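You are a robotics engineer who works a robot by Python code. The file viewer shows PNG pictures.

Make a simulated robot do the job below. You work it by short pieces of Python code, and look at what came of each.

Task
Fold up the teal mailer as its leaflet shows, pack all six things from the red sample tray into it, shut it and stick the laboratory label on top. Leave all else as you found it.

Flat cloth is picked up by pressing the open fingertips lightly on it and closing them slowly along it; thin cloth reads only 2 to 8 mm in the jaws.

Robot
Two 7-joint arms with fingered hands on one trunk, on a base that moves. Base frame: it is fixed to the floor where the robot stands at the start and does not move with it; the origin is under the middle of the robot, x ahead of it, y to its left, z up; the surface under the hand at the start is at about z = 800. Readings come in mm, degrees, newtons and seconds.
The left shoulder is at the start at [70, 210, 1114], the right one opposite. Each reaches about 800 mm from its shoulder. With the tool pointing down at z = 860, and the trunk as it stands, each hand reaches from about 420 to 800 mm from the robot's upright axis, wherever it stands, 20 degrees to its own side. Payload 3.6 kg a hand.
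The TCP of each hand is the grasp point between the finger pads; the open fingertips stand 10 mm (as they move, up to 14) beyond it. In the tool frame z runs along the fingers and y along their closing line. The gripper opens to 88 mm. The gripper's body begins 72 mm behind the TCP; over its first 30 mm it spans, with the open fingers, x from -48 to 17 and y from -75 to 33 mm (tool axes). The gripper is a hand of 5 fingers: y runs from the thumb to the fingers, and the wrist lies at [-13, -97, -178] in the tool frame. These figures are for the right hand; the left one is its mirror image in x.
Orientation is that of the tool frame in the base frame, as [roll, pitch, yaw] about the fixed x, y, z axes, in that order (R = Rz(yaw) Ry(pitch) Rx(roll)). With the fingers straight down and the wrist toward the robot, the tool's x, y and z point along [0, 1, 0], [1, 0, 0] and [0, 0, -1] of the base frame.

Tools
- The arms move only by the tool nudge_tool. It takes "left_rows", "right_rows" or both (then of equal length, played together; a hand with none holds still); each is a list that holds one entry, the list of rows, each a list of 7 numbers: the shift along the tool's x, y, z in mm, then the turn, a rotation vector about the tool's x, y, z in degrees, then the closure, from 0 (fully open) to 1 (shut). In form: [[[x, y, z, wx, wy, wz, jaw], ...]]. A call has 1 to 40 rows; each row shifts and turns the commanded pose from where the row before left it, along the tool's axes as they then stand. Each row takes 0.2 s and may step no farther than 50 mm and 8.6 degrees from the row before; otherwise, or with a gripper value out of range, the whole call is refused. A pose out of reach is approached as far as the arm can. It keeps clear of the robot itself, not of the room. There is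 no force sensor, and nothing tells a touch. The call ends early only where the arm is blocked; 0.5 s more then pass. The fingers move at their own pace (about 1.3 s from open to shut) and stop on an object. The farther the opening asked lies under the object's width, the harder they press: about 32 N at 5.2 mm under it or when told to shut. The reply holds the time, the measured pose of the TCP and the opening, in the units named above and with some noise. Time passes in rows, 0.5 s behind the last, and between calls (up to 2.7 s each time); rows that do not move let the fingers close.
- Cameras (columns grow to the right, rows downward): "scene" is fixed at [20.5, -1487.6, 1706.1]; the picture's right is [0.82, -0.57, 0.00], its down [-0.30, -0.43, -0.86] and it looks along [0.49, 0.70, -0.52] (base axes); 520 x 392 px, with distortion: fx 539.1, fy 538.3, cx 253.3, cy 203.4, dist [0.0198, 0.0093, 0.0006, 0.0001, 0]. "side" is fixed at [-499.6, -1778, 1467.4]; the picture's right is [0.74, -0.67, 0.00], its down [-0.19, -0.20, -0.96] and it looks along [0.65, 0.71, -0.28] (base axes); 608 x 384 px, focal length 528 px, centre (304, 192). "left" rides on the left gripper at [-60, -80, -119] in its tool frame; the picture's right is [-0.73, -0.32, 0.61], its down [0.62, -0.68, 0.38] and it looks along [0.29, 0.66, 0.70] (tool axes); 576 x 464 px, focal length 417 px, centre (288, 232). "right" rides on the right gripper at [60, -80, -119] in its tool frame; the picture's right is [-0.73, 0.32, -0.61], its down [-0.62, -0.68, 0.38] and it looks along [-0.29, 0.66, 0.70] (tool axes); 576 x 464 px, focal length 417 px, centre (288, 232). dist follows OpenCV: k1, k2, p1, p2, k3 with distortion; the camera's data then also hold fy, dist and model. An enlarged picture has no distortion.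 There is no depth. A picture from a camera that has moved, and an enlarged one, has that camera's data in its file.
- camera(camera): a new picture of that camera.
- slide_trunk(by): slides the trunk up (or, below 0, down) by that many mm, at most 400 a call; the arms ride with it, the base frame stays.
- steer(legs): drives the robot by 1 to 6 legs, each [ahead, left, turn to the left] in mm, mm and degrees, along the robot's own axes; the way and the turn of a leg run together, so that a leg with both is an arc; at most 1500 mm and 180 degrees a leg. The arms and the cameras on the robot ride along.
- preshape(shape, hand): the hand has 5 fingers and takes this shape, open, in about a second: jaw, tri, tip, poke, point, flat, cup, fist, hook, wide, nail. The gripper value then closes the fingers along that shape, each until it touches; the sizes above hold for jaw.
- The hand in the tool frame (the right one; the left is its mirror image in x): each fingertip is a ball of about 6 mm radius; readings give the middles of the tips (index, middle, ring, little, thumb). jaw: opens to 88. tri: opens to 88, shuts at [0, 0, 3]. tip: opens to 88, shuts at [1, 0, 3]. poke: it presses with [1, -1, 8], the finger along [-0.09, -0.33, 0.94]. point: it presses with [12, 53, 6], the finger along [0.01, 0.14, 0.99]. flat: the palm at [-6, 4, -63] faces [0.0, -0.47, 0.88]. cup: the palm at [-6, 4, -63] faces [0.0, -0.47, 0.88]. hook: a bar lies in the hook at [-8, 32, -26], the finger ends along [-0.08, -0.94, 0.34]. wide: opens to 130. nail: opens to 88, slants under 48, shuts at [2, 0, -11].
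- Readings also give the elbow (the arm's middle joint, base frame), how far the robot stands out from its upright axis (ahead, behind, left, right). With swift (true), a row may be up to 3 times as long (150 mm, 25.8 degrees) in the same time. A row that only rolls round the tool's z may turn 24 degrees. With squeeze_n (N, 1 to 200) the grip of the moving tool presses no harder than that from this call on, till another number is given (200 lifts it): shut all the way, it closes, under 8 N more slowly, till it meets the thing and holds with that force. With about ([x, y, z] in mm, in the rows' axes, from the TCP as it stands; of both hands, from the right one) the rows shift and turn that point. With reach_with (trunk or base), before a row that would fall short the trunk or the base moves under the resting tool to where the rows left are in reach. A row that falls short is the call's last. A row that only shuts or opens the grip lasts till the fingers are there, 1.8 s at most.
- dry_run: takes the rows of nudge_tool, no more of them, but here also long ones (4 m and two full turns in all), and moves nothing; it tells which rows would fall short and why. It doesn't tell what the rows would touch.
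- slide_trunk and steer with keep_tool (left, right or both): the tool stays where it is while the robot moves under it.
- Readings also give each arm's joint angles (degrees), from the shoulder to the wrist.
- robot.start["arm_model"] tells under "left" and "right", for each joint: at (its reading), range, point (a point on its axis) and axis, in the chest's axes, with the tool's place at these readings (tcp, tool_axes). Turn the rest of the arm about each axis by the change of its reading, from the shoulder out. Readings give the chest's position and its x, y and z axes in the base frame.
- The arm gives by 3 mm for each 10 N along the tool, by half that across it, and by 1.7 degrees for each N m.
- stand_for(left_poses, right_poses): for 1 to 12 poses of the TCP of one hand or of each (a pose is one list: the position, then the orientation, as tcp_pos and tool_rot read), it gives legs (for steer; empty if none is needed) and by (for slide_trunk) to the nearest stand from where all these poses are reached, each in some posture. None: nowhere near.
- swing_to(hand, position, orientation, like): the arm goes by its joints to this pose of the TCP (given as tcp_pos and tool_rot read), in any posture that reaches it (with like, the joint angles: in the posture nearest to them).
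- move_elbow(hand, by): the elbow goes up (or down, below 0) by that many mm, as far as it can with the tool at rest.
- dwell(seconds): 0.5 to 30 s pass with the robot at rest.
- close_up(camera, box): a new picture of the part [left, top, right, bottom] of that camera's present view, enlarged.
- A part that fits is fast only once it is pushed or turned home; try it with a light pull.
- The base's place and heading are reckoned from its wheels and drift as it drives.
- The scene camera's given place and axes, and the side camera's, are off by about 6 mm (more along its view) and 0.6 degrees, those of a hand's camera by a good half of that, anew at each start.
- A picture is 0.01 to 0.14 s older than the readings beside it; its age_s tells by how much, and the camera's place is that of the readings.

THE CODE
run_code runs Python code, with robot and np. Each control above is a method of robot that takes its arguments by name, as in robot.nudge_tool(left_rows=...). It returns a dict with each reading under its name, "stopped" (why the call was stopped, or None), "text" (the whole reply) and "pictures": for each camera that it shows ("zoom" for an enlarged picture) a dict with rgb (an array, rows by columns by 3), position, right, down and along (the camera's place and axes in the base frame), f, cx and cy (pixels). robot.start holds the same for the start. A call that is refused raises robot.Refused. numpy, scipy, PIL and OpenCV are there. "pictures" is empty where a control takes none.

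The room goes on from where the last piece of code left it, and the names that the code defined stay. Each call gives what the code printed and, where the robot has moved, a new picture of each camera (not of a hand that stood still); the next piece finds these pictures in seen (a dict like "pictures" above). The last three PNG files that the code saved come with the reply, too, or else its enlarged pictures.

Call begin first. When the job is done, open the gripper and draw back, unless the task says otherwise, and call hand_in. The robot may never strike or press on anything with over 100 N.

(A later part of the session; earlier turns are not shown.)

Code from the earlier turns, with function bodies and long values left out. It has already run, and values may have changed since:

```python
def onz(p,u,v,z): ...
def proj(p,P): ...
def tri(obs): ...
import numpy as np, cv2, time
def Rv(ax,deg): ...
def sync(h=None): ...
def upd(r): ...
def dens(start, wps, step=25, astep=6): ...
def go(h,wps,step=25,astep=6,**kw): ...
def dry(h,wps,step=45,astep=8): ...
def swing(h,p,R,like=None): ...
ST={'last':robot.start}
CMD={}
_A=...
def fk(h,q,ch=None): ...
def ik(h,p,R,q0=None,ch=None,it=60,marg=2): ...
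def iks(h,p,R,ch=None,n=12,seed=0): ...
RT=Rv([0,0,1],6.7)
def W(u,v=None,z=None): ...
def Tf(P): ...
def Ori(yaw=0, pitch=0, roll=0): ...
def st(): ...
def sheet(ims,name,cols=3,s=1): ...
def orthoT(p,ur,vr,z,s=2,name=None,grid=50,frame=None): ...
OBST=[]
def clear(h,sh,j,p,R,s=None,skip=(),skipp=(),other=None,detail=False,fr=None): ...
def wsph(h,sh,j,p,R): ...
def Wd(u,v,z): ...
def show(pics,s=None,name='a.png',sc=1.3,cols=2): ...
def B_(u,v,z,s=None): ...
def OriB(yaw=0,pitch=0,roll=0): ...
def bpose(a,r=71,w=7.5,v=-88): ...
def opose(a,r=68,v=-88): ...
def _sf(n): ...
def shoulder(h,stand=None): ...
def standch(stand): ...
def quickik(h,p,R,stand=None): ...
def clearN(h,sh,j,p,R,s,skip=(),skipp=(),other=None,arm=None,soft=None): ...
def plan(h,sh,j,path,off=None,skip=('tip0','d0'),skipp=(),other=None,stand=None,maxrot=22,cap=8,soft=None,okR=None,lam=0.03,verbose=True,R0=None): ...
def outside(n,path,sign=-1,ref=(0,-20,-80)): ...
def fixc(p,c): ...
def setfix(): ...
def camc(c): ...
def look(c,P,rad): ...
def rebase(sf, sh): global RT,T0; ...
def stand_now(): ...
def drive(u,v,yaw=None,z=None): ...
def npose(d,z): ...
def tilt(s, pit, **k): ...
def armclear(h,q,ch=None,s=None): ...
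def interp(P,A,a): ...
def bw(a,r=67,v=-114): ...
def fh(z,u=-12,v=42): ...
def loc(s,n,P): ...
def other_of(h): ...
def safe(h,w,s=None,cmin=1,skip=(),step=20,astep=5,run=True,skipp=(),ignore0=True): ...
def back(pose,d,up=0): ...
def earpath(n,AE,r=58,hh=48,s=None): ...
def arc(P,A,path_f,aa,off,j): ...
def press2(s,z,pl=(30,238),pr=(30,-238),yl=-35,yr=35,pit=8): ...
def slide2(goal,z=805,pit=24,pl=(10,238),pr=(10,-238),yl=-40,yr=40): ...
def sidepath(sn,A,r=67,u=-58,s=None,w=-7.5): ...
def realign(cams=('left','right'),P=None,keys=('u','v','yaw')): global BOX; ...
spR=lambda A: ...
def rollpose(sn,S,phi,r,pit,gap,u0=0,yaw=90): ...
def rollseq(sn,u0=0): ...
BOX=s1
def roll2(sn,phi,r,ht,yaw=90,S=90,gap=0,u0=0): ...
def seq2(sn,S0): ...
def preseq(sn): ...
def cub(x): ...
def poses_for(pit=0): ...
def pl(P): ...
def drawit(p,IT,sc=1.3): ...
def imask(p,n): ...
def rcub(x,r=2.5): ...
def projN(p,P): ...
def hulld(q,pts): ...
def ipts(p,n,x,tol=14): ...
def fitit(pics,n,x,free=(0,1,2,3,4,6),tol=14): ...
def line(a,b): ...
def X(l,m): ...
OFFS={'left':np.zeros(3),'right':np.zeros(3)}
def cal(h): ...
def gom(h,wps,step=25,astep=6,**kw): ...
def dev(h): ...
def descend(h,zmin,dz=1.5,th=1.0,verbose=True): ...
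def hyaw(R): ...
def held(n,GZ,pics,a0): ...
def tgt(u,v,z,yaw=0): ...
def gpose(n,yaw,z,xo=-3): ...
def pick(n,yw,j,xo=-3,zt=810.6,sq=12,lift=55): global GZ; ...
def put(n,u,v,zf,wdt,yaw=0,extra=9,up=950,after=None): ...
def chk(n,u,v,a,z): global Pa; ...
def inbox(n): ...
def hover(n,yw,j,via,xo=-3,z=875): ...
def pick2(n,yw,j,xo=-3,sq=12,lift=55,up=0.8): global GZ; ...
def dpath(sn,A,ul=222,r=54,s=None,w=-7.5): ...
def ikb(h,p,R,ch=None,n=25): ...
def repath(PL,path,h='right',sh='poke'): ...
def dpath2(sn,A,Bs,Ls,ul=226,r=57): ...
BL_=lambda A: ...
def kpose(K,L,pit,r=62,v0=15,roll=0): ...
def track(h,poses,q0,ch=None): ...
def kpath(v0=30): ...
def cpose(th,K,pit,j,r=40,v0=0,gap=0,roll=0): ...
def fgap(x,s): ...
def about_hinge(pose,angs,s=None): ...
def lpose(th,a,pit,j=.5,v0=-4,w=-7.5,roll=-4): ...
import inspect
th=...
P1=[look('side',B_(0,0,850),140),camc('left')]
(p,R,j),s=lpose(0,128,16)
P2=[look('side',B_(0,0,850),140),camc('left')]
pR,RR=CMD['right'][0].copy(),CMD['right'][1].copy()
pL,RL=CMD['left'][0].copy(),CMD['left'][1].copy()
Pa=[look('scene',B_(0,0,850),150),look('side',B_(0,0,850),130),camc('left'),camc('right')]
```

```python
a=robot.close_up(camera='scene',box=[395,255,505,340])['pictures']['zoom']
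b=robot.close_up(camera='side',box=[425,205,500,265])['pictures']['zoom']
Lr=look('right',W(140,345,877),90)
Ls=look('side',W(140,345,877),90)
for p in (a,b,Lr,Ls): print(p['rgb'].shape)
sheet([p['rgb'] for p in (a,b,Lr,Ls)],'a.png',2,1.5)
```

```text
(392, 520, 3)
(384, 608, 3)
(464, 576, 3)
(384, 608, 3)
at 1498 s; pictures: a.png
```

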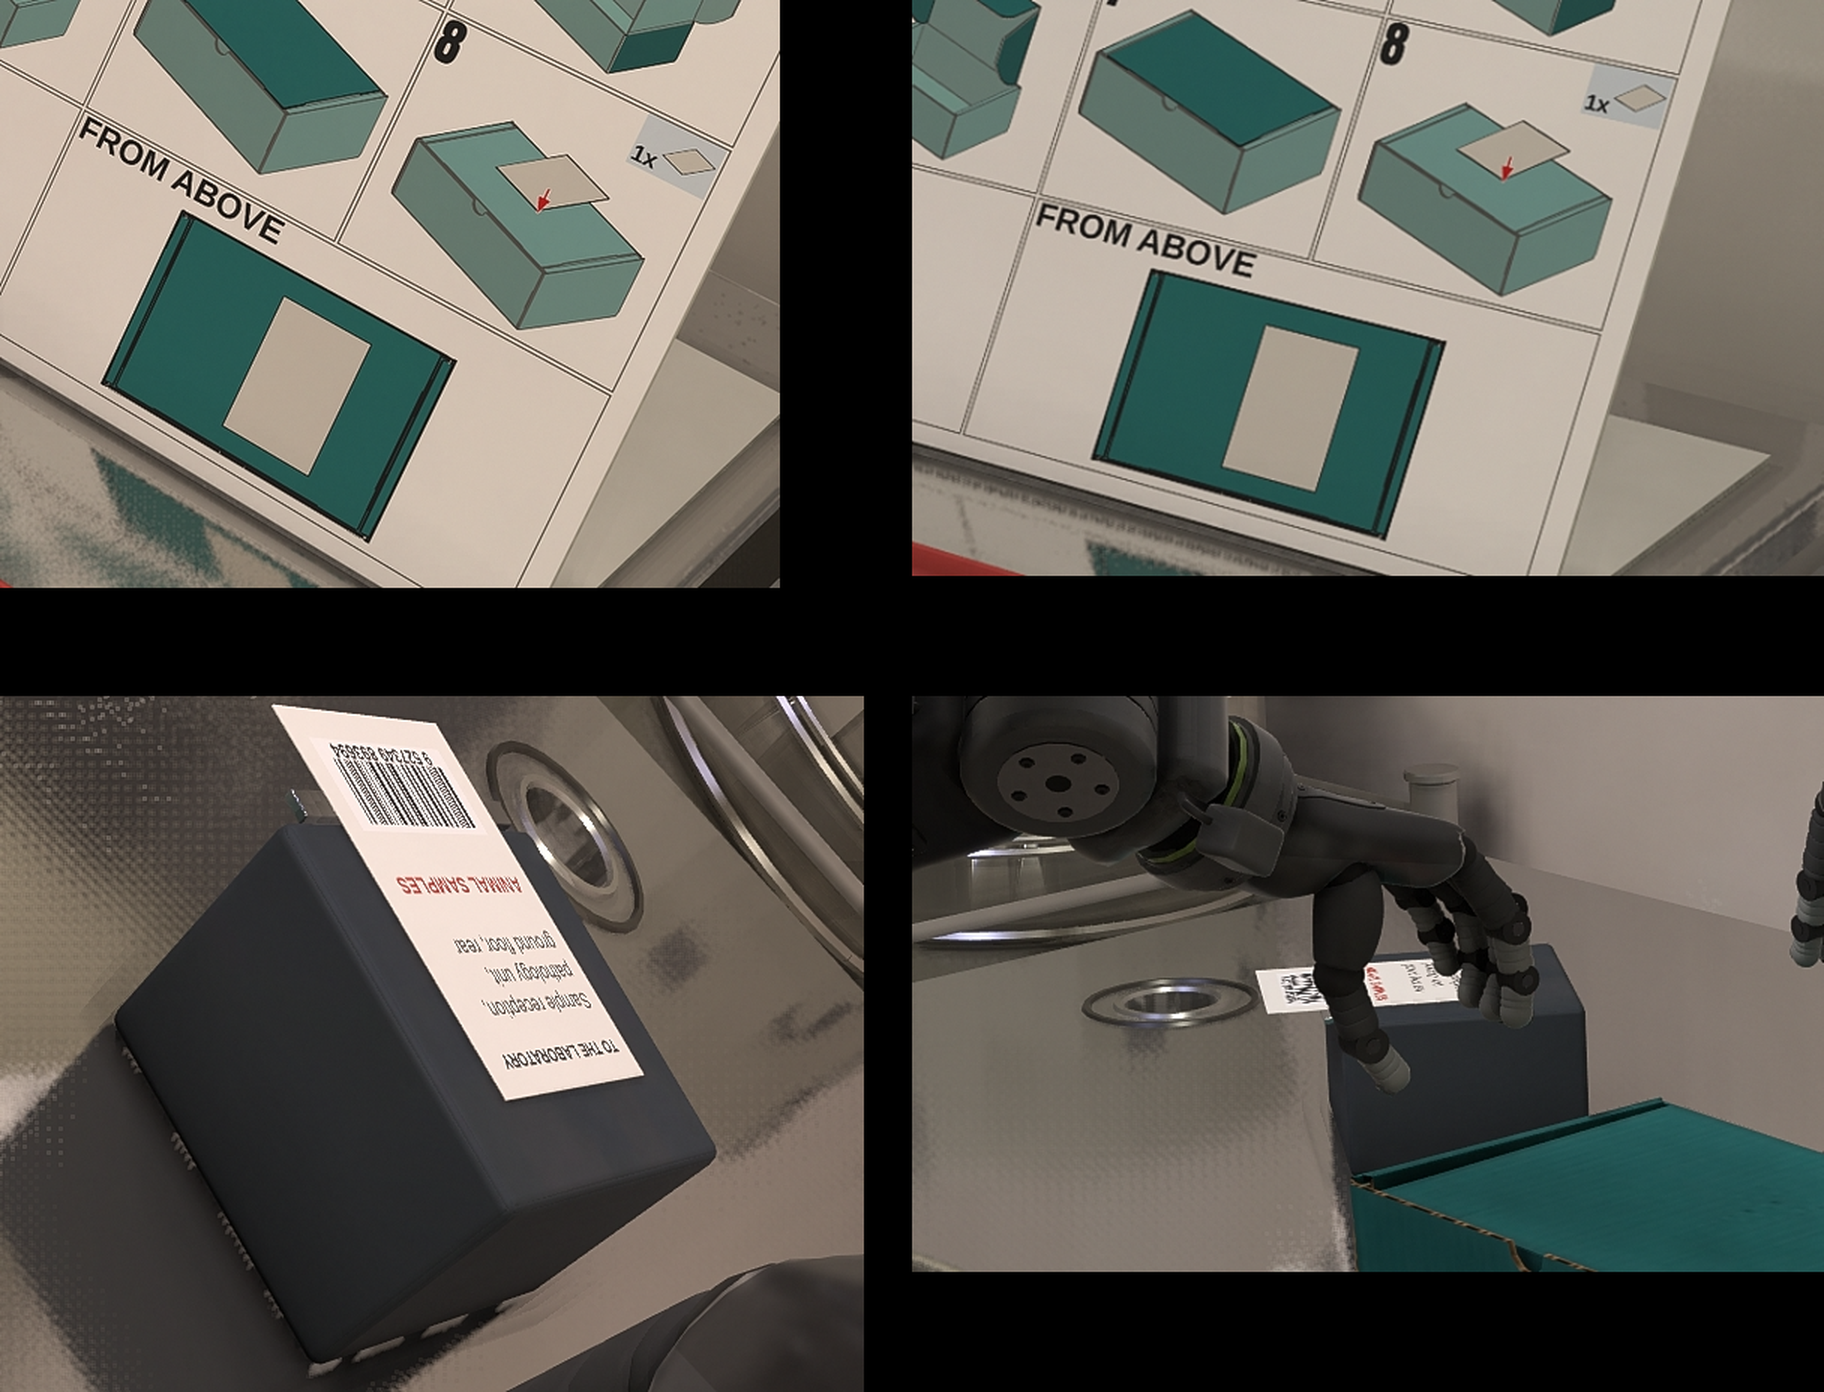

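```python
am=robot.start['arm_model']['left']
print({k:(v if k!='joints' else [(j['range']) for j in v]) for k,v in am.items()} if isinstance(am,dict) else am)
import glob
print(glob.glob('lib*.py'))
import re
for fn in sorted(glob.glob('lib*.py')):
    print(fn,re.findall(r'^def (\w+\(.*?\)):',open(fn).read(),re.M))
print(stand_now())
```

```text
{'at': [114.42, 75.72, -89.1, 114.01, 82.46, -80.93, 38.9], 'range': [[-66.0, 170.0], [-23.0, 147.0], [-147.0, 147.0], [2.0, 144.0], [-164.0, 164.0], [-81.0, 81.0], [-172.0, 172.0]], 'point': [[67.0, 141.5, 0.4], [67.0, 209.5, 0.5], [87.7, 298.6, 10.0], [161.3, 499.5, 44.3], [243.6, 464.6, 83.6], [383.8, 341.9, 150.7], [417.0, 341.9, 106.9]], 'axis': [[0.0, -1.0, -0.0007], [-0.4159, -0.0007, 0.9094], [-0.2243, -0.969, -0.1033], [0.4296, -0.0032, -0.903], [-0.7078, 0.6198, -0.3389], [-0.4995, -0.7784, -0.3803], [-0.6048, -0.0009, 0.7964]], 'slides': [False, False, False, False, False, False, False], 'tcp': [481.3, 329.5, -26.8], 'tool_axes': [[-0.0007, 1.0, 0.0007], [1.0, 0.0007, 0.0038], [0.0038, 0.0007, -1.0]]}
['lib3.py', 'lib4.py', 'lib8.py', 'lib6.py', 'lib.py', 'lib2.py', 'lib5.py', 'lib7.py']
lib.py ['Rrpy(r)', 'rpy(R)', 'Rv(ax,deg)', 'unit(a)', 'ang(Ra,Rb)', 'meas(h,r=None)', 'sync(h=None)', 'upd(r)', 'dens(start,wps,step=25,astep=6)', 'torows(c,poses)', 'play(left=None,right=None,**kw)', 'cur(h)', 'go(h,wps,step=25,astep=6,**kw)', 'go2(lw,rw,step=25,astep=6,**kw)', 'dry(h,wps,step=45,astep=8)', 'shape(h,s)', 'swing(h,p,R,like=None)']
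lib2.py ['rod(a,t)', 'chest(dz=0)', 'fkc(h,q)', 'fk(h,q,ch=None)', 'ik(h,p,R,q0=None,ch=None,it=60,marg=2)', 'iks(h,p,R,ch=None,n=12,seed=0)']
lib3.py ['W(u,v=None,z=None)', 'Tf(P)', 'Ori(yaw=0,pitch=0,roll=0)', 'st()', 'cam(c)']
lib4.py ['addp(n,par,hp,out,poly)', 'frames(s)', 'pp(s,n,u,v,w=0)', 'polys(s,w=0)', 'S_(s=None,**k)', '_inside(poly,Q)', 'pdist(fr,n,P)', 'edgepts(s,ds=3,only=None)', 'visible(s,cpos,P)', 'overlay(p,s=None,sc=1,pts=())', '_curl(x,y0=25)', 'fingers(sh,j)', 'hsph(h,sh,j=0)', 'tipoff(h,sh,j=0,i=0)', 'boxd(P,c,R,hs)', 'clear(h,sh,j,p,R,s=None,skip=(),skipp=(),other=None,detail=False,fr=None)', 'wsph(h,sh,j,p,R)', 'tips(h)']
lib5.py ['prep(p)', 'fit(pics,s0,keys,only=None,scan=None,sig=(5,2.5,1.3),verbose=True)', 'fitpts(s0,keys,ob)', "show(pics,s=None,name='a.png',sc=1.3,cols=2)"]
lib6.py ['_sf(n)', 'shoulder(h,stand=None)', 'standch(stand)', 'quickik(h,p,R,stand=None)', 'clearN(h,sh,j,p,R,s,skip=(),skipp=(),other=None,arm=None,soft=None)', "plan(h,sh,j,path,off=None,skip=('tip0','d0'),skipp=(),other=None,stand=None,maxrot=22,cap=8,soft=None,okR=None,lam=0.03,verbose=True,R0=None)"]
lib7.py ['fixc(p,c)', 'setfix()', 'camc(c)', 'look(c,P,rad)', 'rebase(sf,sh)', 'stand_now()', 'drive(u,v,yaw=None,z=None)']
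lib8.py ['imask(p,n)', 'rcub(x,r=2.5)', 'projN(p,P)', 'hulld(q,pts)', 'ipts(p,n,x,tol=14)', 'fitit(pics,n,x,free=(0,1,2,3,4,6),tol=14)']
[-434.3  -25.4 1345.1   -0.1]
at 1498 s; pictures: none, as the robot has not moved
```

```python
def PU(yaw,p=0,roll=0): return Ori(yaw,90-p)@Rv([0,0,1],180+roll)
def PD(yaw,p=0,roll=0): return Ori(yaw,90-p)@Rv([0,0,1],roll)
BOX.update(L=90.7)
pk=W(100,368,877);pl=B_(-48,-20,915)
for stand in ([-434,-25,1345,0],[-434,-25,1200,0],[-434,80,1200,0],[-434,80,1345,0]):
  ch=standch(stand)
  print(stand)
  for nm,F,ps in (('up',PU,(0,15)),('dn',PD,(24,))):
    for p_ in ps:
        a=ikb('left',pk,F(-33,p_),ch,n=14);b=ikb('left',pl,F(-2.7,p_),ch,n=14)
        print('  ',nm,p_,[(round(m),q.round().astype(int).tolist()) for m,q in a[:1]],[(round(m),q.round().astype(int).tolist()) for m,q in b[:1]])
for p_ in (0,15,25): print('up',p_,clear('left','jaw',.85,pk,PU(-33,p_),detail=True)[:3],clear('left','jaw',.85,pl,PU(-2.7,p_),detail=True)[:2])
for p_ in (15,20,25,30): print('dn',p_,clear('left','jaw',.85,pk,PD(-33,p_),detail=True)[:3],clear('left','jaw',.85,pl,PD(-2.7,p_),detail=True)[:2])
```

```text
[-434, -25, 1345, 0]
   up 0 [(53, [23, 53, -56, 56, -24, 28, -106])] [(16, [-2, 9, -60, 99, -46, -65, -111])]
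   up 15 [(59, [36, 59, -74, 65, -56, 22, -65])] [(6, [-2, 5, -54, 104, -29, -75, -127])]
   dn 24 [] [(15, [-4, 8, -60, 76, -116, -66, 122])]
[-434, -25, 1200, 0]
   up 0 [(56, [37, 77, -69, 88, -34, 18, -79])] [(5, [-27, -18, -41, 124, -50, -60, -159])]
   up 15 [(50, [44, 77, -70, 91, -79, 31, -33])] [(5, [104, -7, -130, 125, 47, -76, -36])]
   dn 24 [(23, [7, 46, -13, 60, -6, 58, 53])] [(27, [-20, 4, -45, 111, -116, -41, 98])]
[-434, 80, 1200, 0]
   up 0 [(41, [8, 62, -30, 103, -109, 26, -16])] [(3, [-6, -17, -59, 104, -54, -78, -134])]
   up 15 [(39, [45, 71, -70, 105, -112, 34, 3])] [(4, [98, -19, -122, 105, 56, -77, -46])]
   dn 24 [(39, [0, 40, -13, 79, -6, 42, 46])] [(18, [-1, -3, -67, 94, -103, -63, 89])]
[-434, 80, 1345, 0]
   up 0 [(70, [25, 53, -66, 74, -25, 8, -100])] [(13, [3, -9, -65, 79, -51, -68, -106])]
   up 15 [(51, [18, 50, -46, 81, -113, 30, -22])] [(6, [-5, -17, -50, 85, -43, -69, -129])]
   dn 24 [] [(11, [-1, -12, -57, 54, -125, -69, 124])]
up 0 [(2.7, 'label', 'tip4'), (18.2, 'disp', 'tip0'), (33.5, 'table', 'f1')] [(-8.3, 'L', 'f1'), (-7.1, 'F', 'f1')]
up 15 [(1.7, 'label', 'tip4'), (16.7, 'disp', 'tip4'), (41.7, 'table', 'f1')] [(-4.5, 'F', 'f1'), (-1.3, 'K', 'f1')]
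up 25 [(-1.1, 'label', 'f3'), (14.4, 'disp', 'tip4'), (48.3, 'table', 'f1')] [(1.3, 'F', 'f1'), (4.3, 'L', 'f1')]
dn 15 [(-8.6, 'table', 'wrist'), (-0.2, 'label', 'tip0'), (16.0, 'disp', 'tip1')] [(4.0, 'F', 'f4'), (4.9, 'L', 'f4')]
dn 20 [(-0.7, 'label', 'tip0'), (8.7, 'table', 'wrist'), (14.9, 'disp', 'tip1')] [(6.3, 'F', 'f4'), (6.7, 'L', 'f4')]
dn 25 [(-1.3, 'label', 'tip0'), (13.9, 'disp', 'tip1'), (26.3, 'table', 'wrist')] [(8.5, 'F', 'f4'), (8.6, 'L', 'f4')]
dn 30 [(-2.0, 'label', 'tip0'), (13.0, 'disp', 'tip1'), (42.3, 'table', 'cam')] [(10.5, 'F', 'f4'), (10.7, 'L', 'f4')]
at 1498 s; pictures: none, as the robot has not moved
```

```python
safe('left',[(W(-110,60,1040),None,None),(W(-90,250,1080),Ori(-20,30,-8),None)],step=35,astep=7)
safe('right',[(W(118,-30,1000),None,None),(W(130,110,1000),Ori(80,12,0),None)],step=35,astep=7)
upd(robot.dwell(seconds=.5));st()
LC=W(140,345,877)
Q1=[look('right',LC,85),look('side',LC,85),look('scene',LC,85),camc('right'),camc('left')]
sheet([p['rgb'] for p in Q1],'a.png',3,1.05)
```

```text
safe left (86.1, 'F', 'tip4') 0/37 arm (245, 'F') left hand would fall short: row 1, 2 (row 1: joint 4 at its end (1 is at the shoulder); short by 22.0 mm and 0.0 degrees; another posture of the arm reaches the last pose; with reach_with the robot looks for a place from which the rows are in reach)
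Traceback (most recent call last):
  File "code206", line 1, in <module>
    safe('left',[(W(-110,60,1040),None,None),(W(-90,250,1080),Ori(-20,30,-8),None)],step=35,astep=7)
    ~~~~^^^^^^^^^^^^^^^^^^^^^^^^^^^^^^^^^^^^^^^^^^^^^^^^^^^^^^^^^^^^^^^^^^^^^^^^^^^^^^^^^^^^^^^^^^^^
  File "code70", line 15, in safe
    if not ok: raise RuntimeError('not safe')
               ^^^^^^^^^^^^^^^^^^^^^^^^^^^^^^
RuntimeError: not safe
at 1498 s; pictures: scene, side
```

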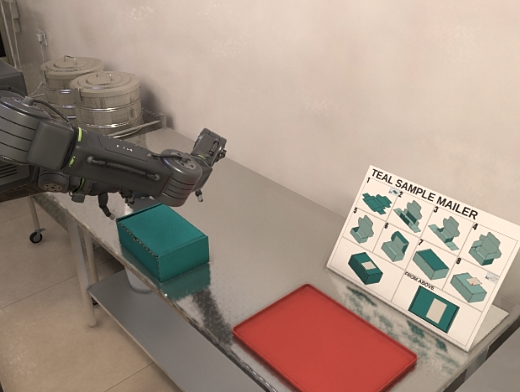

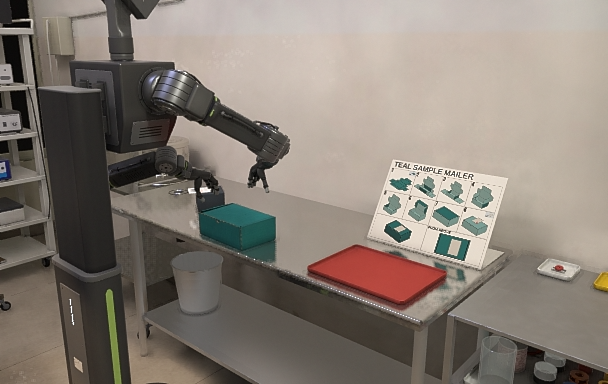

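```python
safe('left',[(W(-60,60,990),Ori(-5,28,-5),None),(W(-40,280,1020),Ori(-10,40,0),None),(W(-20,440,1030),Ori(-15,45,0),None)],step=35,astep=7)
safe('right',[(W(118,-30,1000),None,None),(W(130,110,1000),Ori(80,12,0),None)],step=35,astep=7)
upd(robot.dwell(seconds=.5));st()
LC=W(140,345,877)
Q1=[look('right',LC,85),look('side',LC,85),look('scene',LC,85),camc('right'),camc('left')]
sheet([p['rgb'] for p in Q1],'a.png',3,1.05)
```

```text
safe left (80.0, 'F', 'tip4') 0/58 arm (229, 'F') 
safe right (76.1, 'L', 'tip0') 0/24 arm (222, 'B') 
left jaw T [ -20.9  440.  1030.3] dev [-0.9 -0.   0.3] 0.2 gap 43.5 q [-33, 38, 32, 98, -48, 34, 91]
right jaw T [ 131.1  109.  1000.4] dev [ 1.1 -1.   0.4] 0.3 gap 87.9 q [59, 2, -68, 53, 88, -48, -49]
at 1505 s; pictures: scene, right, left, side, a.png
```

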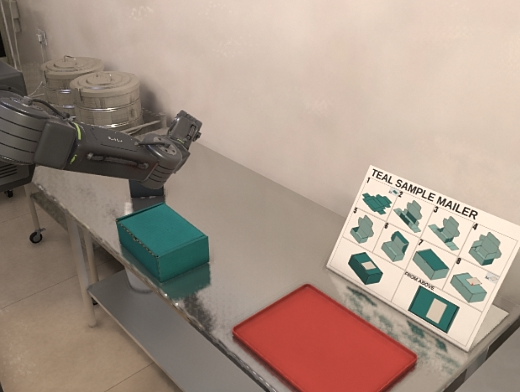

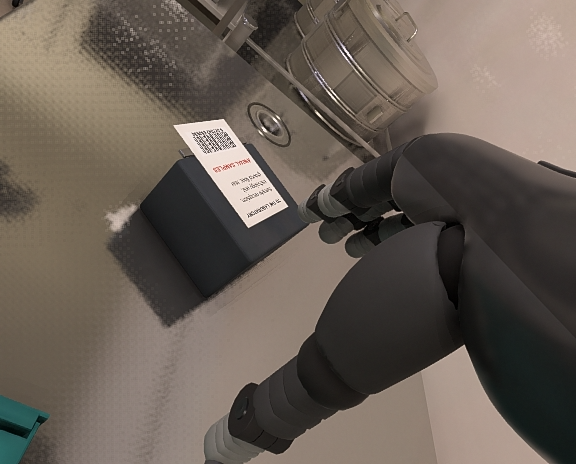

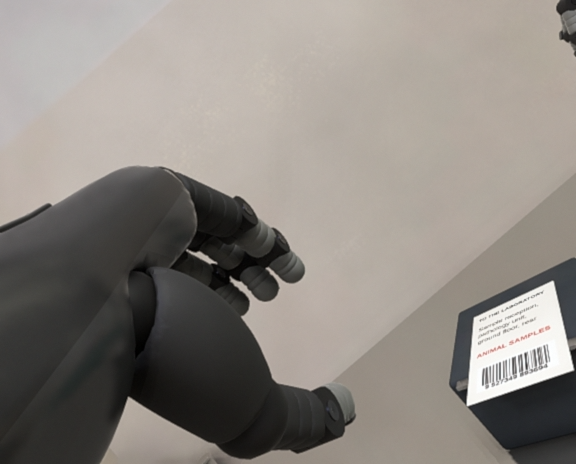

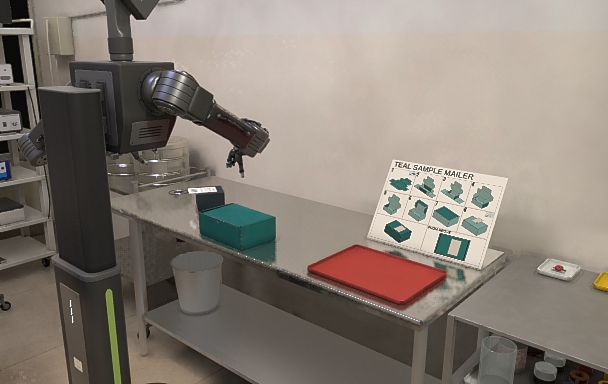

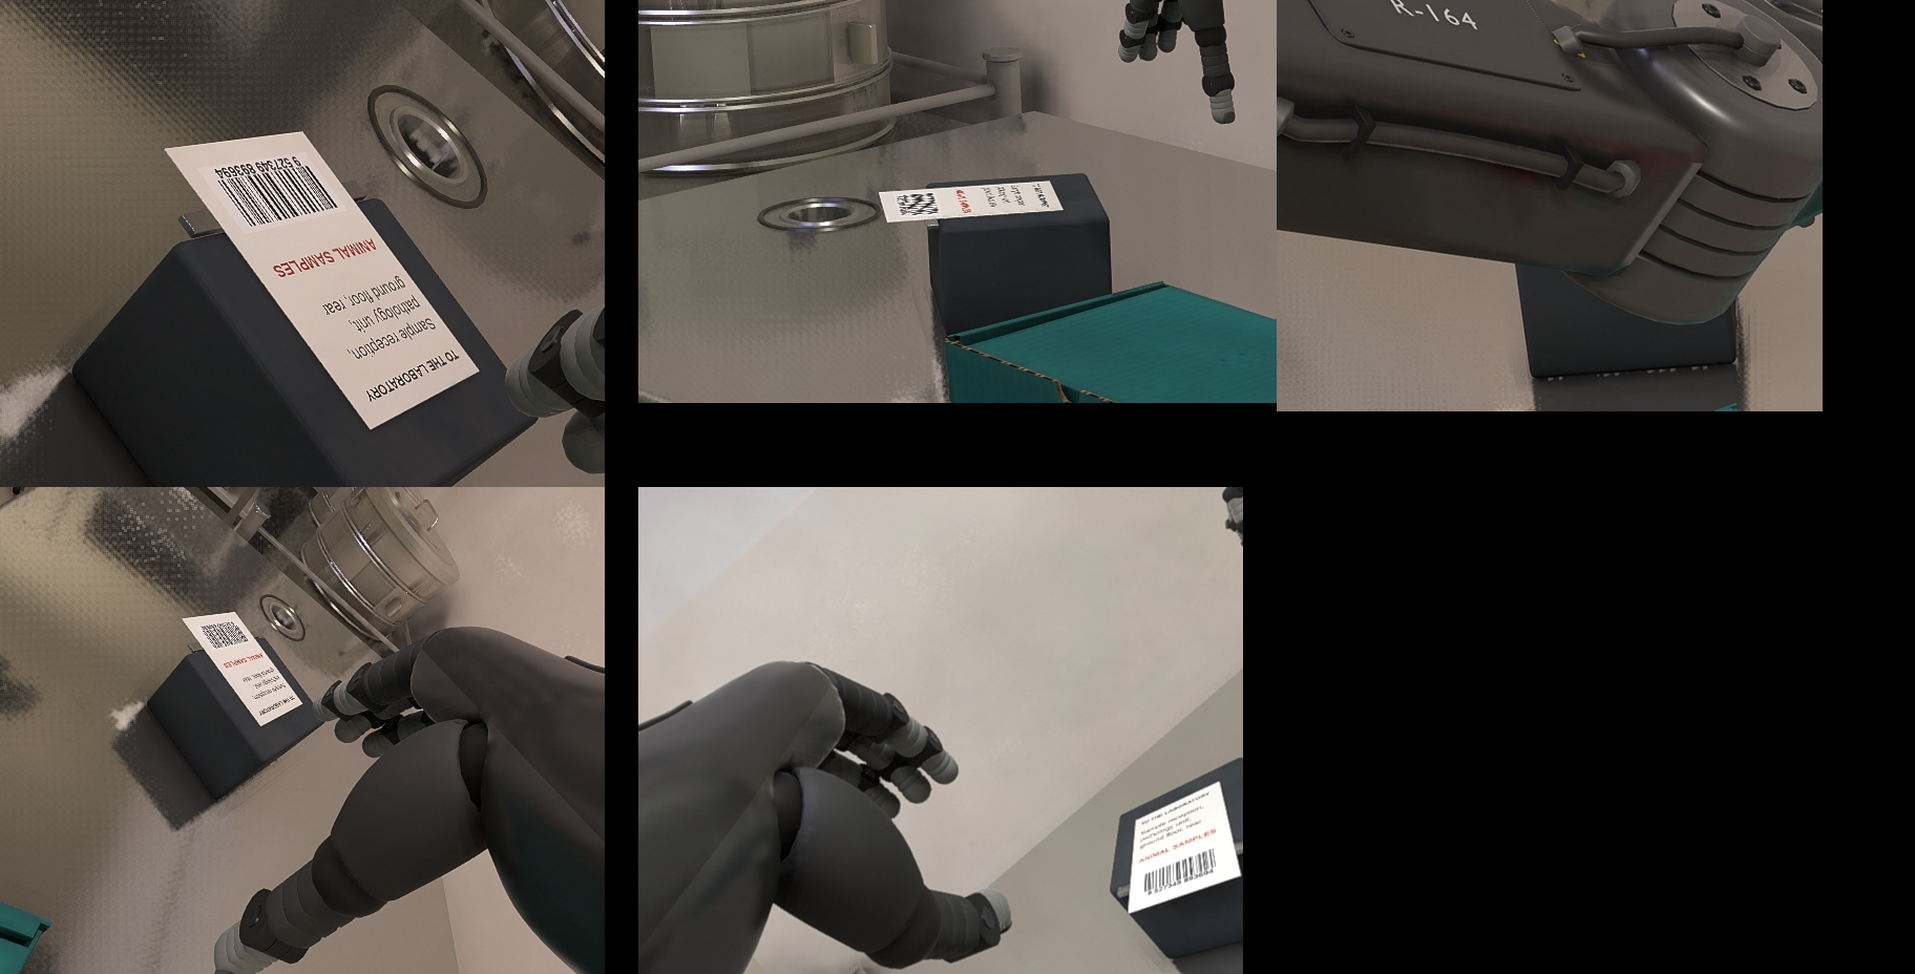

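```python
from scipy.optimize import least_squares
def cr(p,uv): return (p,uv[0],uv[1])
k=1.05
R1=np.array([[165,149],[303,131],[480,370],[371,430]])/k   # front-right, front-left, back-left, back-right
S1=(np.array([[886,222],[879,191],[1051,180],[1063,209]])-[638.4,0])/k
L1=(np.array([[1241,876],[1128,913],[1136,820],[1220,781]])-[638.4,487.2])/k
R0=(np.array([[272,704],[436,723],[644,1075],[505,1100]])-[0,696])/1.5
for i in range(4):
    X,e=tri([cr(Q1[0],R1[i]),cr(Q1[1],S1[i]),cr(Q1[4],L1[i]),cr(Lr,R0[i])]);print(Tf(X).round(1),e)
def labpts(x):
    # x: u,v,z,yaw,pitch,roll,L,W
    R=RT@Rv([0,0,1],x[3])@Rv([0,1,0],-x[4])@Rv([1,0,0],x[5])
    return W(*x[:3])+np.array([[-1,-1,0],[-1,1,0],[1,1,0],[1,-1,0]])*[x[6]/2,x[7]/2,0]@R.T
def labfit(obs,x0,free):
    x0=np.array(x0,float)
    def f(y):
        x=x0.copy();x[free]=y;P=labpts(x);o=[]
        for p,uv in obs:
            d=(P-p['position'])@p['along'];r=(proj(p,P)-uv)*(d/p['f'])[:,None];o.append(r[~np.isnan(r)])
        return np.concatenate(o)
    r=least_squares(f,x0[free]);x0[free]=r.x;print('lab',x0.round(1),'rms',np.sqrt((r.fun**2).mean()).round(2));return x0
obs=[(Q1[0],R1),(Q1[1],S1),(Q1[4],L1),(Lr,R0)]
LAB=labfit(obs,[140,345,877,-33,0,0,116,75],list(range(8)))
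for o in obs: labfit([o],[*LAB[:4],0,0,*LAB[6:]],[0,1,2,3])
```

```text
[ 83.8 345.4 875.3] [1.5, 1.7, 1.2, 1.2]
[125.9 409.2 875.8] [1.3, 1.4, 1.2, 1.2]
[221.9 346.1 876.4] [1.4, 1.5, 1.1, 1.1]
[179.8 282.1 876.2] [1.8, 1.8, 1.2, 1.1]
lab [152.7 345.7 875.9 -33.4   0.4   0.3 114.9  76.6] rms 1.03
lab [154.4 345.6 876.2 -32.8   0.    0.  114.9  76.6] rms 0.24
lab [151.4 346.  875.3 -33.6   0.    0.  114.9  76.6] rms 0.29
lab [151.2 345.1 875.9 -33.2   0.    0.  114.9  76.6] rms 0.17
lab [153.4 346.9 876.6 -33.1   0.    0.  114.9  76.6] rms 0.22
at 1505 s; pictures: none, as the robot has not moved
```

```python
def LF(a,b=0,c=0,x=None):
    x=LAB if x is None else x
    return W(*x[:3])+RT@Rv([0,0,1],x[3])@np.array([a,b,c],float)
def LFi(P,x=None):
    x=LAB if x is None else x
    return (np.array(P)-W(*x[:3]))@(RT@Rv([0,0,1],x[3]))
Ll=look('left',LF(-30),75)
fr_=lambda P:W(*LAB[:2],0)+P@(RT@Rv([0,0,1],LAB[3])).T
ims=[orthoT(p,(-75,90),(-70,70),875,s=4,grid=20,frame=fr_) for p in (Q1[0],Ll,Q1[1])]
sheet(ims+[Ll['rgb']],'a.png',3,1)
```

```text
at 1505 s; pictures: a.png
```

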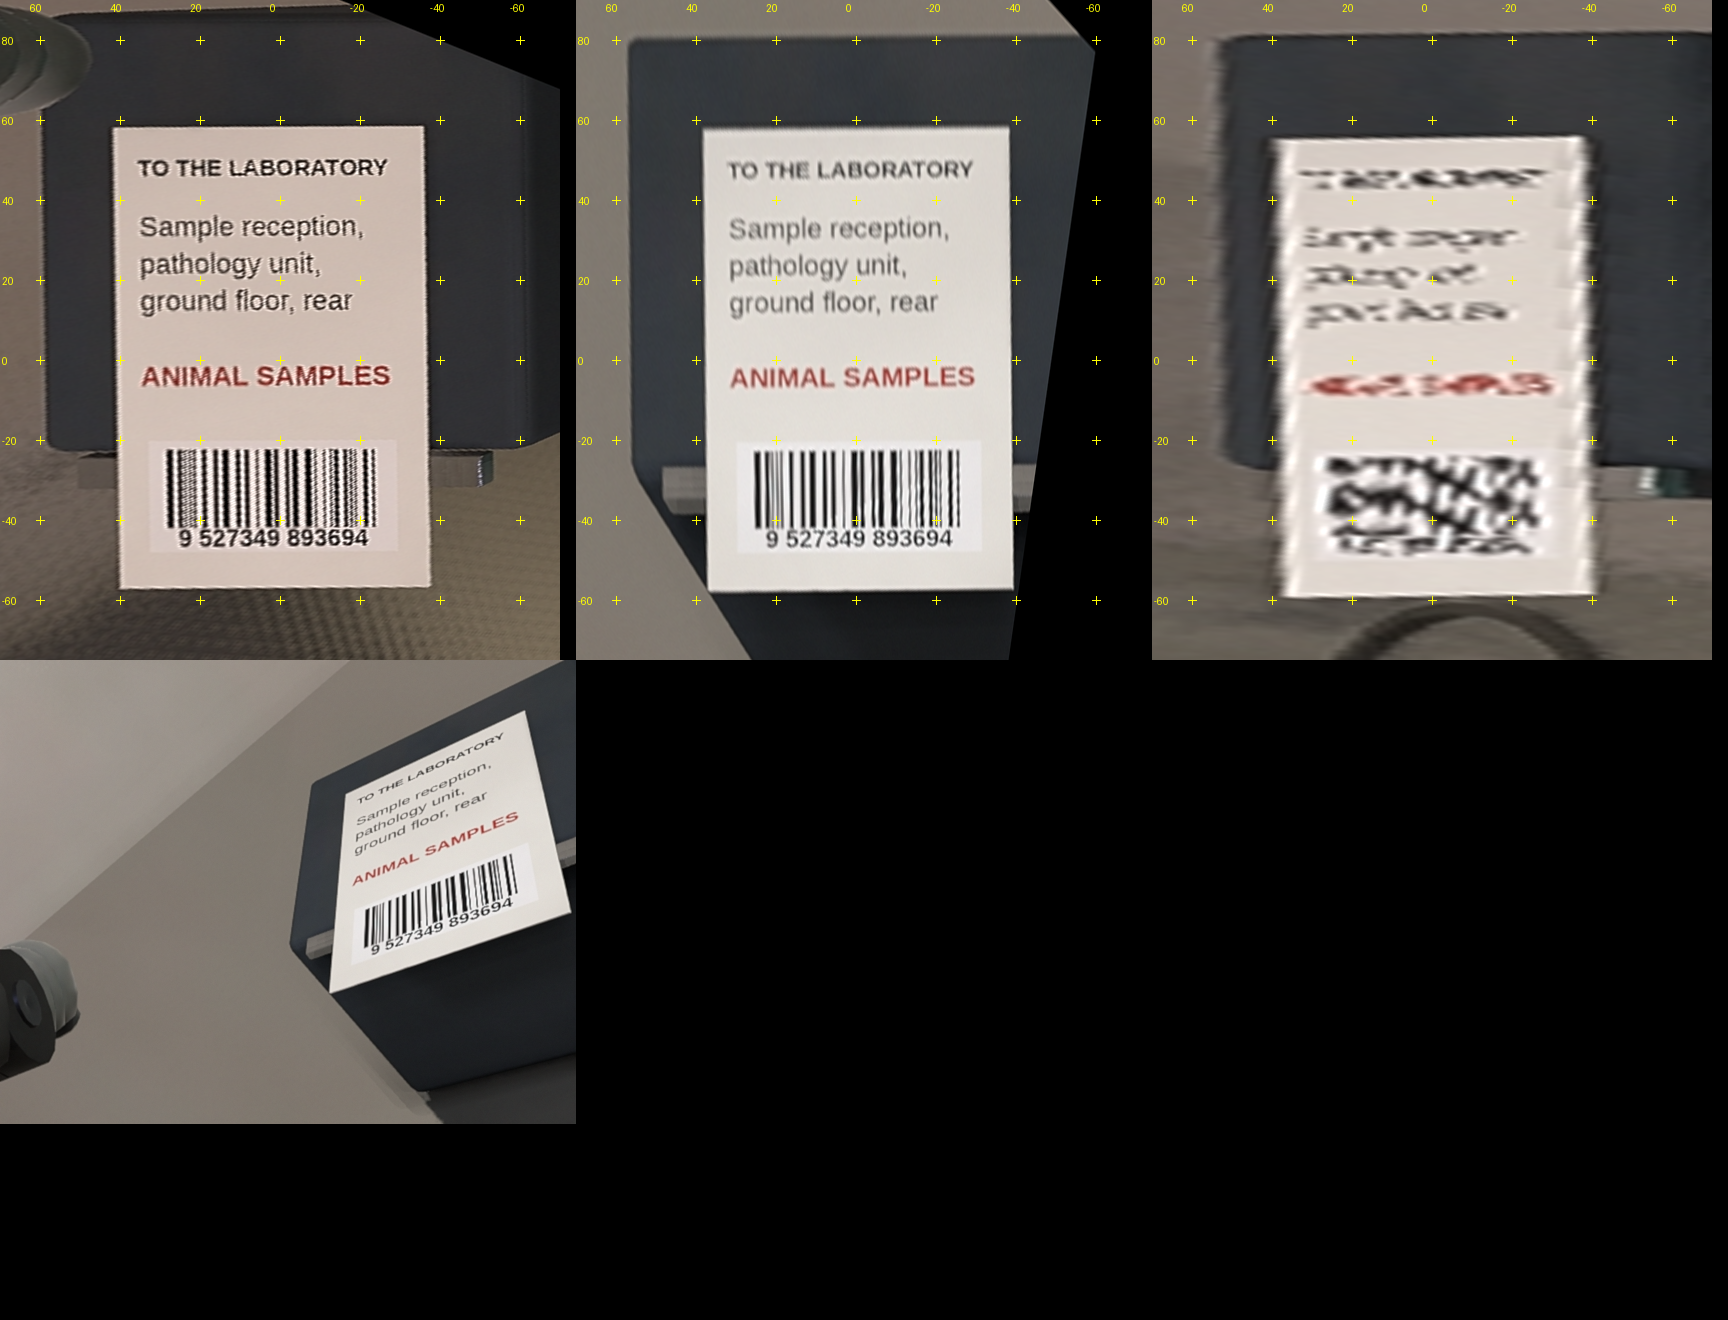

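```python
OBST[0]=('disp',LF(28,0,-38.5),RT@Rv([0,0,1],LAB[3]),np.array([54,55,37.5]))
OBST[3]=('label',LF(0,0,0),RT@Rv([0,0,1],LAB[3]),np.array([57.5,38.2,.5]))
OBST.append(('bar',LF(-28,0,-4),RT@Rv([0,0,1],LAB[3]),np.array([4.5,50,3])))
pk=LF(-49);pl=B_(-50,-20,920)
res=[]
for su in (-434,-500):
  for sv in (-100,-25,50):
    for sz in (1250,1345,1400):
        ch=standch([su,sv,sz,0])
        q,e=ik('left',pk,PU(-33.3,0),[23,53,-56,56,-24,28,-106],ch)
        rg=_A['left']['rng'];mg=lambda q,h='left':round(float(np.min(np.minimum(q-_A[h]['rng'][:,0],_A[h]['rng'][:,1]-q))))
        b=ikb('left',pl,PU(-2.7,18),ch,n=8)
        c=ikb('right',B_(50,-20,890),OriB(60,10),ch,n=8)
        print(su,sv,sz,'pick',mg(q) if e<1 else None,'place',[(round(m),q.round().astype(int).tolist()) for m,q in b[:1]],'press',[round(m) for m,q in c[:1]])
```

```text
-434 -100 1250 pick 43 place [(4, [95, 9, -137, 130, 32, -77, -40])] press [47]
-434 -100 1345 pick None place [(5, [76, 11, -138, 115, 19, -76, -45])] press [44]
-434 -100 1400 pick None place [(22, [-17, 1, -31, 104, -26, -59, -148])] press [40]
-434 -25 1250 pick 59 place [(5, [95, -5, -132, 120, 42, -76, -40])] press [43]
-434 -25 1345 pick 49 place [(5, [76, -3, -136, 106, 29, -76, -44])] press [54]
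-434 -25 1400 pick None place [(11, [-1, 4, -54, 95, -27, -70, -124])] press [50]
-434 50 1250 pick 56 place [(6, [93, -16, -127, 107, 50, -75, -44])] press [41]
-434 50 1345 pick 64 place [(7, [76, -16, -134, 93, 39, -73, -46])] press [56]
-434 50 1400 pick 45 place [(12, [-3, -11, -50, 82, -37, -66, -125])] press [59]
-500 -100 1250 pick 28 place [(10, [91, 18, -129, 120, 33, -71, -58])] press [44]
-500 -100 1345 pick None place [(11, [80, 12, -136, 106, 23, -65, -52])] press [37]
-500 -100 1400 pick None place [(21, [-6, -2, -28, 95, -21, -59, -150])] press [29]
-500 -25 1250 pick 52 place [(8, [89, 5, -125, 111, 40, -73, -57])] press [54]
-500 -25 1345 pick None place [(13, [78, 0, -134, 97, 32, -66, -53])] press [48]
-500 -25 1400 pick None place [(13, [58, 7, -119, 86, 18, -68, -69])] press [41]
-500 50 1250 pick 63 place [(8, [87, -8, -122, 98, 47, -73, -60])] press [54]
-500 50 1345 pick 43 place [(11, [76, -12, -131, 83, 39, -66, -57])] press [54]
-500 50 1400 pick None place [(13, [55, -6, -116, 72, 21, -68, -72])] press [49]
at 1505 s; pictures: none, as the robot has not moved
```

```python
def Rhand(yawL,tilt,dy):
    # label yaw, label tilt (far end down), hand yaw against the label
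    return RT@Rv([0,0,1],yawL)@Rv([0,1,0],tilt)@Rv([0,0,1],dy)@RT.T@PU(0,0)
for stand in ([-434,-25,1345,0],[-434,-25,1290,0],[-434,20,1320,0],[-480,0,1290,0]):
    ch=standch(stand);print(stand)
    for dy in (0,-15,-25,-35):
        Rp=Rhand(-33.3,0,dy);Rq=Rhand(-2.7,18,dy)
        b=ikb('left',pk,Rp,ch,n=6)
        if not b: print('  ',dy,'no pick');continue
        path=dens((pk,Rp,0),[(pk+Wd(-20,15,70),Rp,None),(pl+Wd(0,60,50),Rhand(-10,5,dy),None),(pl,Rq,None)],30,6)
        m,E,qs=track('left',path,b[0][1],ch)
        c=ikb('left',pl,Rq,ch,n=8)
        print('  ',dy,'pick',round(b[0][0]),b[0][1].round().astype(int).tolist(),'track',m,E,qs[-1].round().astype(int).tolist(),'best',round(c[0][0]),clear('left','jaw',.9,pk,Rp,skipp=(),detail=True)[1:3])
```

```text
[-434, -25, 1345, 0]
   0 pick 49 [37, 54, -83, 51, 5, 29, -122] track 2 0.2 [-2, 4, -52, 106, -26, -79, -130] best 5 [(7.6, 'bar', 'tip0'), (14.0, 'disp', 'tip1')]
   -15 pick 16 [37, 39, -56, 18, -35, 60, -117] track 9 0.2 [53, 21, -110, 111, 7, -72, -82] best 12 [(6.4, 'bar', 'tip0'), (12.8, 'disp', 'tip0')]
   -25 no pick
   -35 no pick
[-434, -25, 1290, 0]
   0 pick 58 [40, 64, -82, 67, -3, 23, -112] track 2 0.0 [-14, -10, -41, 115, -35, -79, -151] best 6 [(7.6, 'bar', 'tip0'), (14.0, 'disp', 'tip1')]
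   -15 pick 36 [56, 57, -107, 50, 8, 45, -122] track 2 0.2 [61, 22, -111, 120, 14, -78, -80] best 12 [(6.4, 'bar', 'tip0'), (12.8, 'disp', 'tip0')]
   -25 pick 18 [56, 48, -111, 29, 7, 63, -124] track 10 0.2 [61, 28, -111, 122, 12, -66, -88] best 18 [(5.8, 'bar', 'tip0'), (12.2, 'disp', 'tip0')]
   -35 no pick
[-434, 20, 1320, 0]
   0 pick 60 [19, 54, -49, 68, -45, 21, -86] track 2 0.1 [-6, -9, -49, 103, -34, -79, -137] best 7 [(7.6, 'bar', 'tip0'), (14.0, 'disp', 'tip1')]
   -15 pick 42 [37, 53, -73, 53, -21, 39, -110] track 4 0.1 [56, 13, -110, 109, 12, -77, -81] best 11 [(6.4, 'bar', 'tip0'), (12.8, 'disp', 'tip0')]
   -25 pick 26 [50, 47, -99, 36, -3, 55, -122] track 14 0.1 [51, 20, -104, 112, 9, -67, -94] best 18 [(5.8, 'bar', 'tip0'), (12.2, 'disp', 'tip0')]
   -35 no pick
[-480, 0, 1290, 0]
   0 pick 58 [47, 56, -86, 60, -8, 23, -105] track 2 0.3 [87, -5, -131, 104, 40, -71, -50] best 8 [(7.6, 'bar', 'tip0'), (14.0, 'disp', 'tip1')]
   -15 pick 32 [44, 47, -71, 38, -29, 49, -104] track 2 0.3 [81, 9, -126, 111, 25, -65, -64] best 13 [(6.4, 'bar', 'tip0'), (12.8, 'disp', 'tip0')]
   -25 no pick
   -35 no pick
at 1505 s; pictures: none, as the robot has not moved
```

```python
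DY=-20
for sz in (1280,1310,1345,1400):
    ch=standch([-434,-25,sz,0])
    b=ikb('left',pk,Rhand(-33.3,0,DY),ch,n=6)
    out=[]
    for t in (10,18,25):
        c=ikb('left',pl,Rhand(-2.7,t,DY),ch,n=10);out.append([(round(m),q.round().astype(int).tolist()) for m,q in c[:1]])
    print(sz,[(round(m),q.round().astype(int).tolist()) for m,q in b[:1]],out)
for t in (12,15,18,21):
    h_=104*np.sin(np.radians(t));R=Rhand(-2.7,t,DY);pin=B_(56.5-104*np.cos(np.radians(t)),-20,886+h_)
    print(t,round(h_,1),clear('left','jaw',1,pin-R@[0,0,3],R,detail=True),clear('left','tri',1,pin-R@[0,0,3],R,detail=True)[:2])
print(ST['last']['left_fingertips'])
```

```text
1280 [(23, [32, 52, -47, 45, -47, 58, -102])] [[(9, [4, 20, -58, 122, -11, -72, -137])], [(11, [75, 19, -123, 123, 16, -70, -71])], [(18, [80, 19, -123, 122, 26, -63, -71])]]
1310 [(23, [42, 48, -74, 31, -22, 58, -115])] [[(17, [-6, 14, -49, 117, -14, -64, -147])], [(13, [70, 19, -124, 118, 12, -68, -71])], [(19, [75, 18, -124, 118, 23, -62, -71])]]
1345 [] [[(21, [3, 20, -59, 111, -15, -60, -133])], [(16, [65, 18, -124, 112, 8, -65, -71])], [(22, [70, 18, -125, 112, 18, -59, -72])]]
1400 [] [[(31, [2, 18, -60, 99, -19, -50, -129])], [(24, [6, 19, -61, 101, -7, -57, -132])], [(23, [46, 23, -105, 102, 11, -58, -93])]]
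12 21.6 [(-7.4, 'F', 'f1'), (-6.0, 'K', 'f1'), (-6.0, 'L', 'f1'), (53.6, 'DR', 'tip3')] [(-7.4, 'F', 'f1'), (-6.0, 'K', 'f1')]
15 26.9 [(-4.4, 'F', 'f1'), (0.6, 'K', 'f1'), (0.6, 'L', 'f1'), (56.1, 'DR', 'tip3')] [(-4.4, 'F', 'f1'), (0.6, 'K', 'f1')]
18 32.1 [(2.6, 'F', 'f1'), (6.8, 'K', 'f1'), (6.8, 'L', 'f1'), (59.2, 'DR', 'tip3')] [(2.6, 'F', 'f1'), (6.8, 'K', 'f1')]
21 37.3 [(9.7, 'F', 'f1'), (13.0, 'K', 'f1'), (13.0, 'L', 'f1'), (62.7, 'DR', 'tip3')] [(9.7, 'F', 'f1'), (13.0, 'K', 'f1')]
[[-5.3, 27.7, 3.8], [9.2, 27.7, 2.3], [22.4, 29.0, -0.8], [36.1, 30.5, -9.2], [-0.5, -28.4, 2.5]]
at 1505 s; pictures: none, as the robot has not moved
```

```python
safe('right',[(W(130,100,1060),None,None)],step=35)
safe('left',[(W(0,450,1170),Ori(-25,60,0),None)],step=35,astep=7)
upd(robot.slide_trunk(by=float(1290-stand_now()[2])));upd(robot.dwell(seconds=.5));sync();print(stand_now());st()
RP=Rhand(LAB[3],0,DY)
p1=W(20,440,1100)
b=ikb('left',p1,RP,n=10)
for m,q in b[:4]:
    path=dens((p1,RP,0),[(LF(-110,15,60),RP,None),(LF(-100,10,0),RP,None),(pk,RP,None)],20,6)
    r=track('left',path,q);print(round(m),q.round(),r[:2],r[2][-1].round(),Tf(fk('left',r[2][-1])[2][3]).round())
```

```text
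safe right (108.5, 'L', 'tip4') 0/8 arm (239, 'B') 
safe left (203.1, 'label', 'tip4') 0/18 arm (273, 'table') 
[-434.3  -21.6 1292.2   -0.1]
left jaw T [   2.3  450.9 1116.3] dev [0. 0. 0.] 0.0 gap 43.5 q [-26, 44, 41, 97, -39, 48, 96]
right jaw T [ 129.8   99.7 1007.1] dev [0. 0. 0.] 0.0 gap 87.9 q [64, 7, -70, 63, 87, -50, -39]
27 [  -4.  102.  -29.   84.   -8.   54. -105.] (15, 0.1) [  27.   46.  -29.   42.  -62.   63. -100.] [-241.  397. 1105.]
26 [   6.   99.  -35.   84.  -14.   55. -101.] (18, 0.0) [  29.   48.  -38.   42.  -54.   60. -102.] [-239.  403. 1113.]
25 [ 27.  96. -52.  84. -22.  56. -96.] (21, 0.0) [  35.   52.  -57.   42.  -38.   56. -107.] [-232.  412. 1130.]
22 [  98.   95. -115.   84.  -33.   59.  -88.] (22, 0.3) [  61.   52. -120.   42.   16.   53. -126.] [-192.  414. 1177.]
at 1510 s; pictures: scene, right, left, side
```

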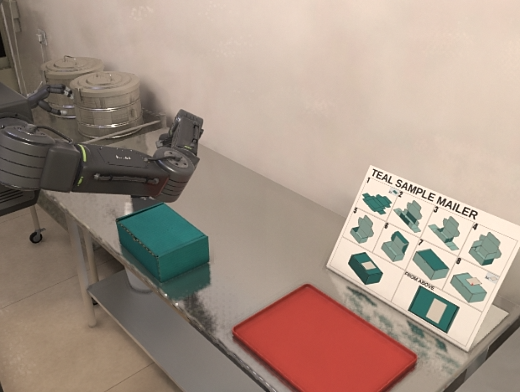

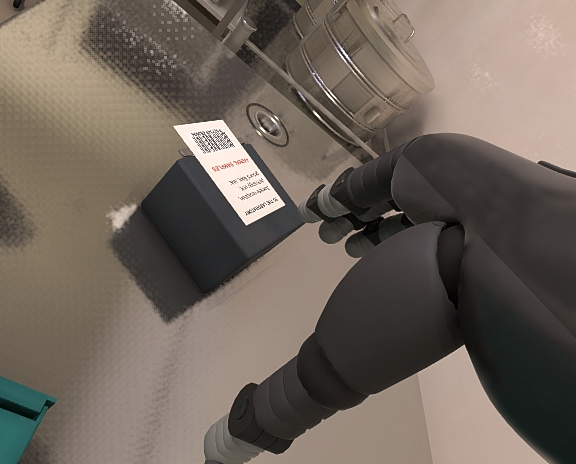

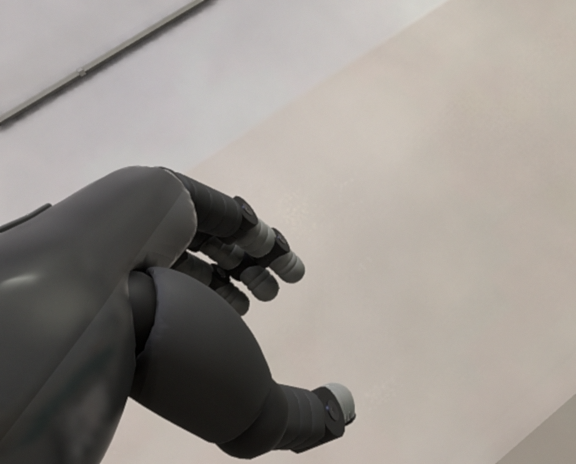

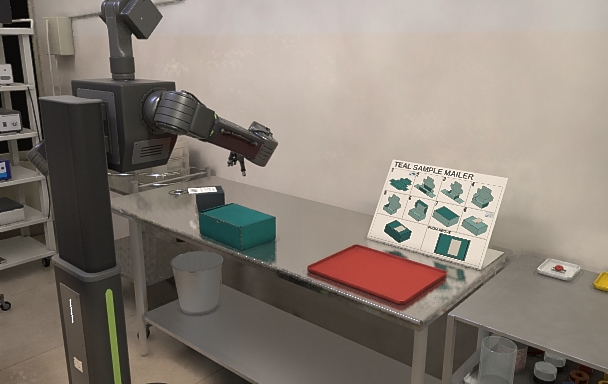

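```python
sc_=fixc(seen['scene'],'scene');sd_=fixc(seen['side'],'side')
print('table far-left corner',Tf(onz(sc_,168,129,800)).round(),'ring',Tf(onz(sd_,179,192,800)).round())
X,e=tri([(sc_,105,79),(sd_,160,138)]);print('drum top',Tf(X).round(),e)
q0=np.array(ST['last']['left_joint angles']);q1=b[2][1]
for t in np.linspace(0,1,7):
    p,R,pts=fk('left',q0+(q1-q0)*t);S=wsph('left','jaw',.5,p,R);TT=np.array([Tf(x) for x in S[:,:3]])
    print(round(t,2),Tf(p).round(),'elbow',Tf(pts[3]).round(),'zmin',(TT[:,2]-S[:,3]).min().round(),'vmax',(TT[:,1]+S[:,3]).max().round())
```

```text
table far-left corner [522. 724. 800.] ring [224. 615. 800.]
drum top [391. 990. 987.] [1.8, 1.8]
0.0 [  -0.  450. 1117.] elbow [-437.  413. 1094.] zmin 1081.0 vmax 585.0
0.17 [  51.  397. 1113.] elbow [-393.  438. 1114.] zmin 1053.0 vmax 556.0
0.33 [  81.  361. 1110.] elbow [-358.  458. 1145.] zmin 1042.0 vmax 534.0
0.5 [  93.  347. 1107.] elbow [-336.  474. 1184.] zmin 1051.0 vmax 527.0
0.67 [  87.  356. 1103.] elbow [-327.  486. 1227.] zmin 1069.0 vmax 538.0
0.83 [  64.  389. 1101.] elbow [-334.  493. 1269.] zmin 1056.0 vmax 569.0
1.0 [  20.  440. 1100.] elbow [-354.  495. 1309.] zmin 1049.0 vmax 613.0
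at 1510 s; pictures: none, as the robot has not moved
```

```python
swing('left',p1,RP,like=q1);st()
safe('left',[(LF(-115,20,70),RP,.6),(LF(-100,15,0),RP,.6)],step=25,astep=6)
cal('left');st();print(OFFS['left'].round(1),ST['last']['left_fingertips'])
Q2=[camc('left'),look('right',LF(-60),110),look('side',LF(-60),90)]
sheet([p['rgb'] for p in Q2],'a.png',3,1.05)
```

```text
left jaw T [  20.9  439.9 1098.5] dev [ 0.9 -0.1 -1.5] 0.1 gap 43.8 q [22, 98, -48, 85, -19, 56, -96]
right jaw T [ 130.1   99.9 1007. ] dev [ 0.3  0.2 -0.1] 0.0 gap 87.9 q [64, 7, -69, 64, 87, -51, -38]
safe left (27.4, 'table', 'f1') 29/30 arm (135, 'table') 
left jaw T [ 77.8 412.1 874.7] dev [ 0.3 -1.1 -1.2] 0.1 gap 35.8 q [28, 56, -48, 44, -39, 61, -109]
right jaw T [ 130.    99.9 1007. ] dev [ 0.2  0.2 -0.1] 0.0 gap 87.9 q [64, 7, -69, 64, 87, -51, -38]
[ 0.4 -1.  -1.2] [[-4.4, 23.2, 3.4], [9.2, 23.8, 3.6], [22.9, 24.0, -0.2], [35.0, 26.7, -10.7], [-0.1, -25.8, 1.7]]
at 1517 s; pictures: scene, left, side, a.png
```

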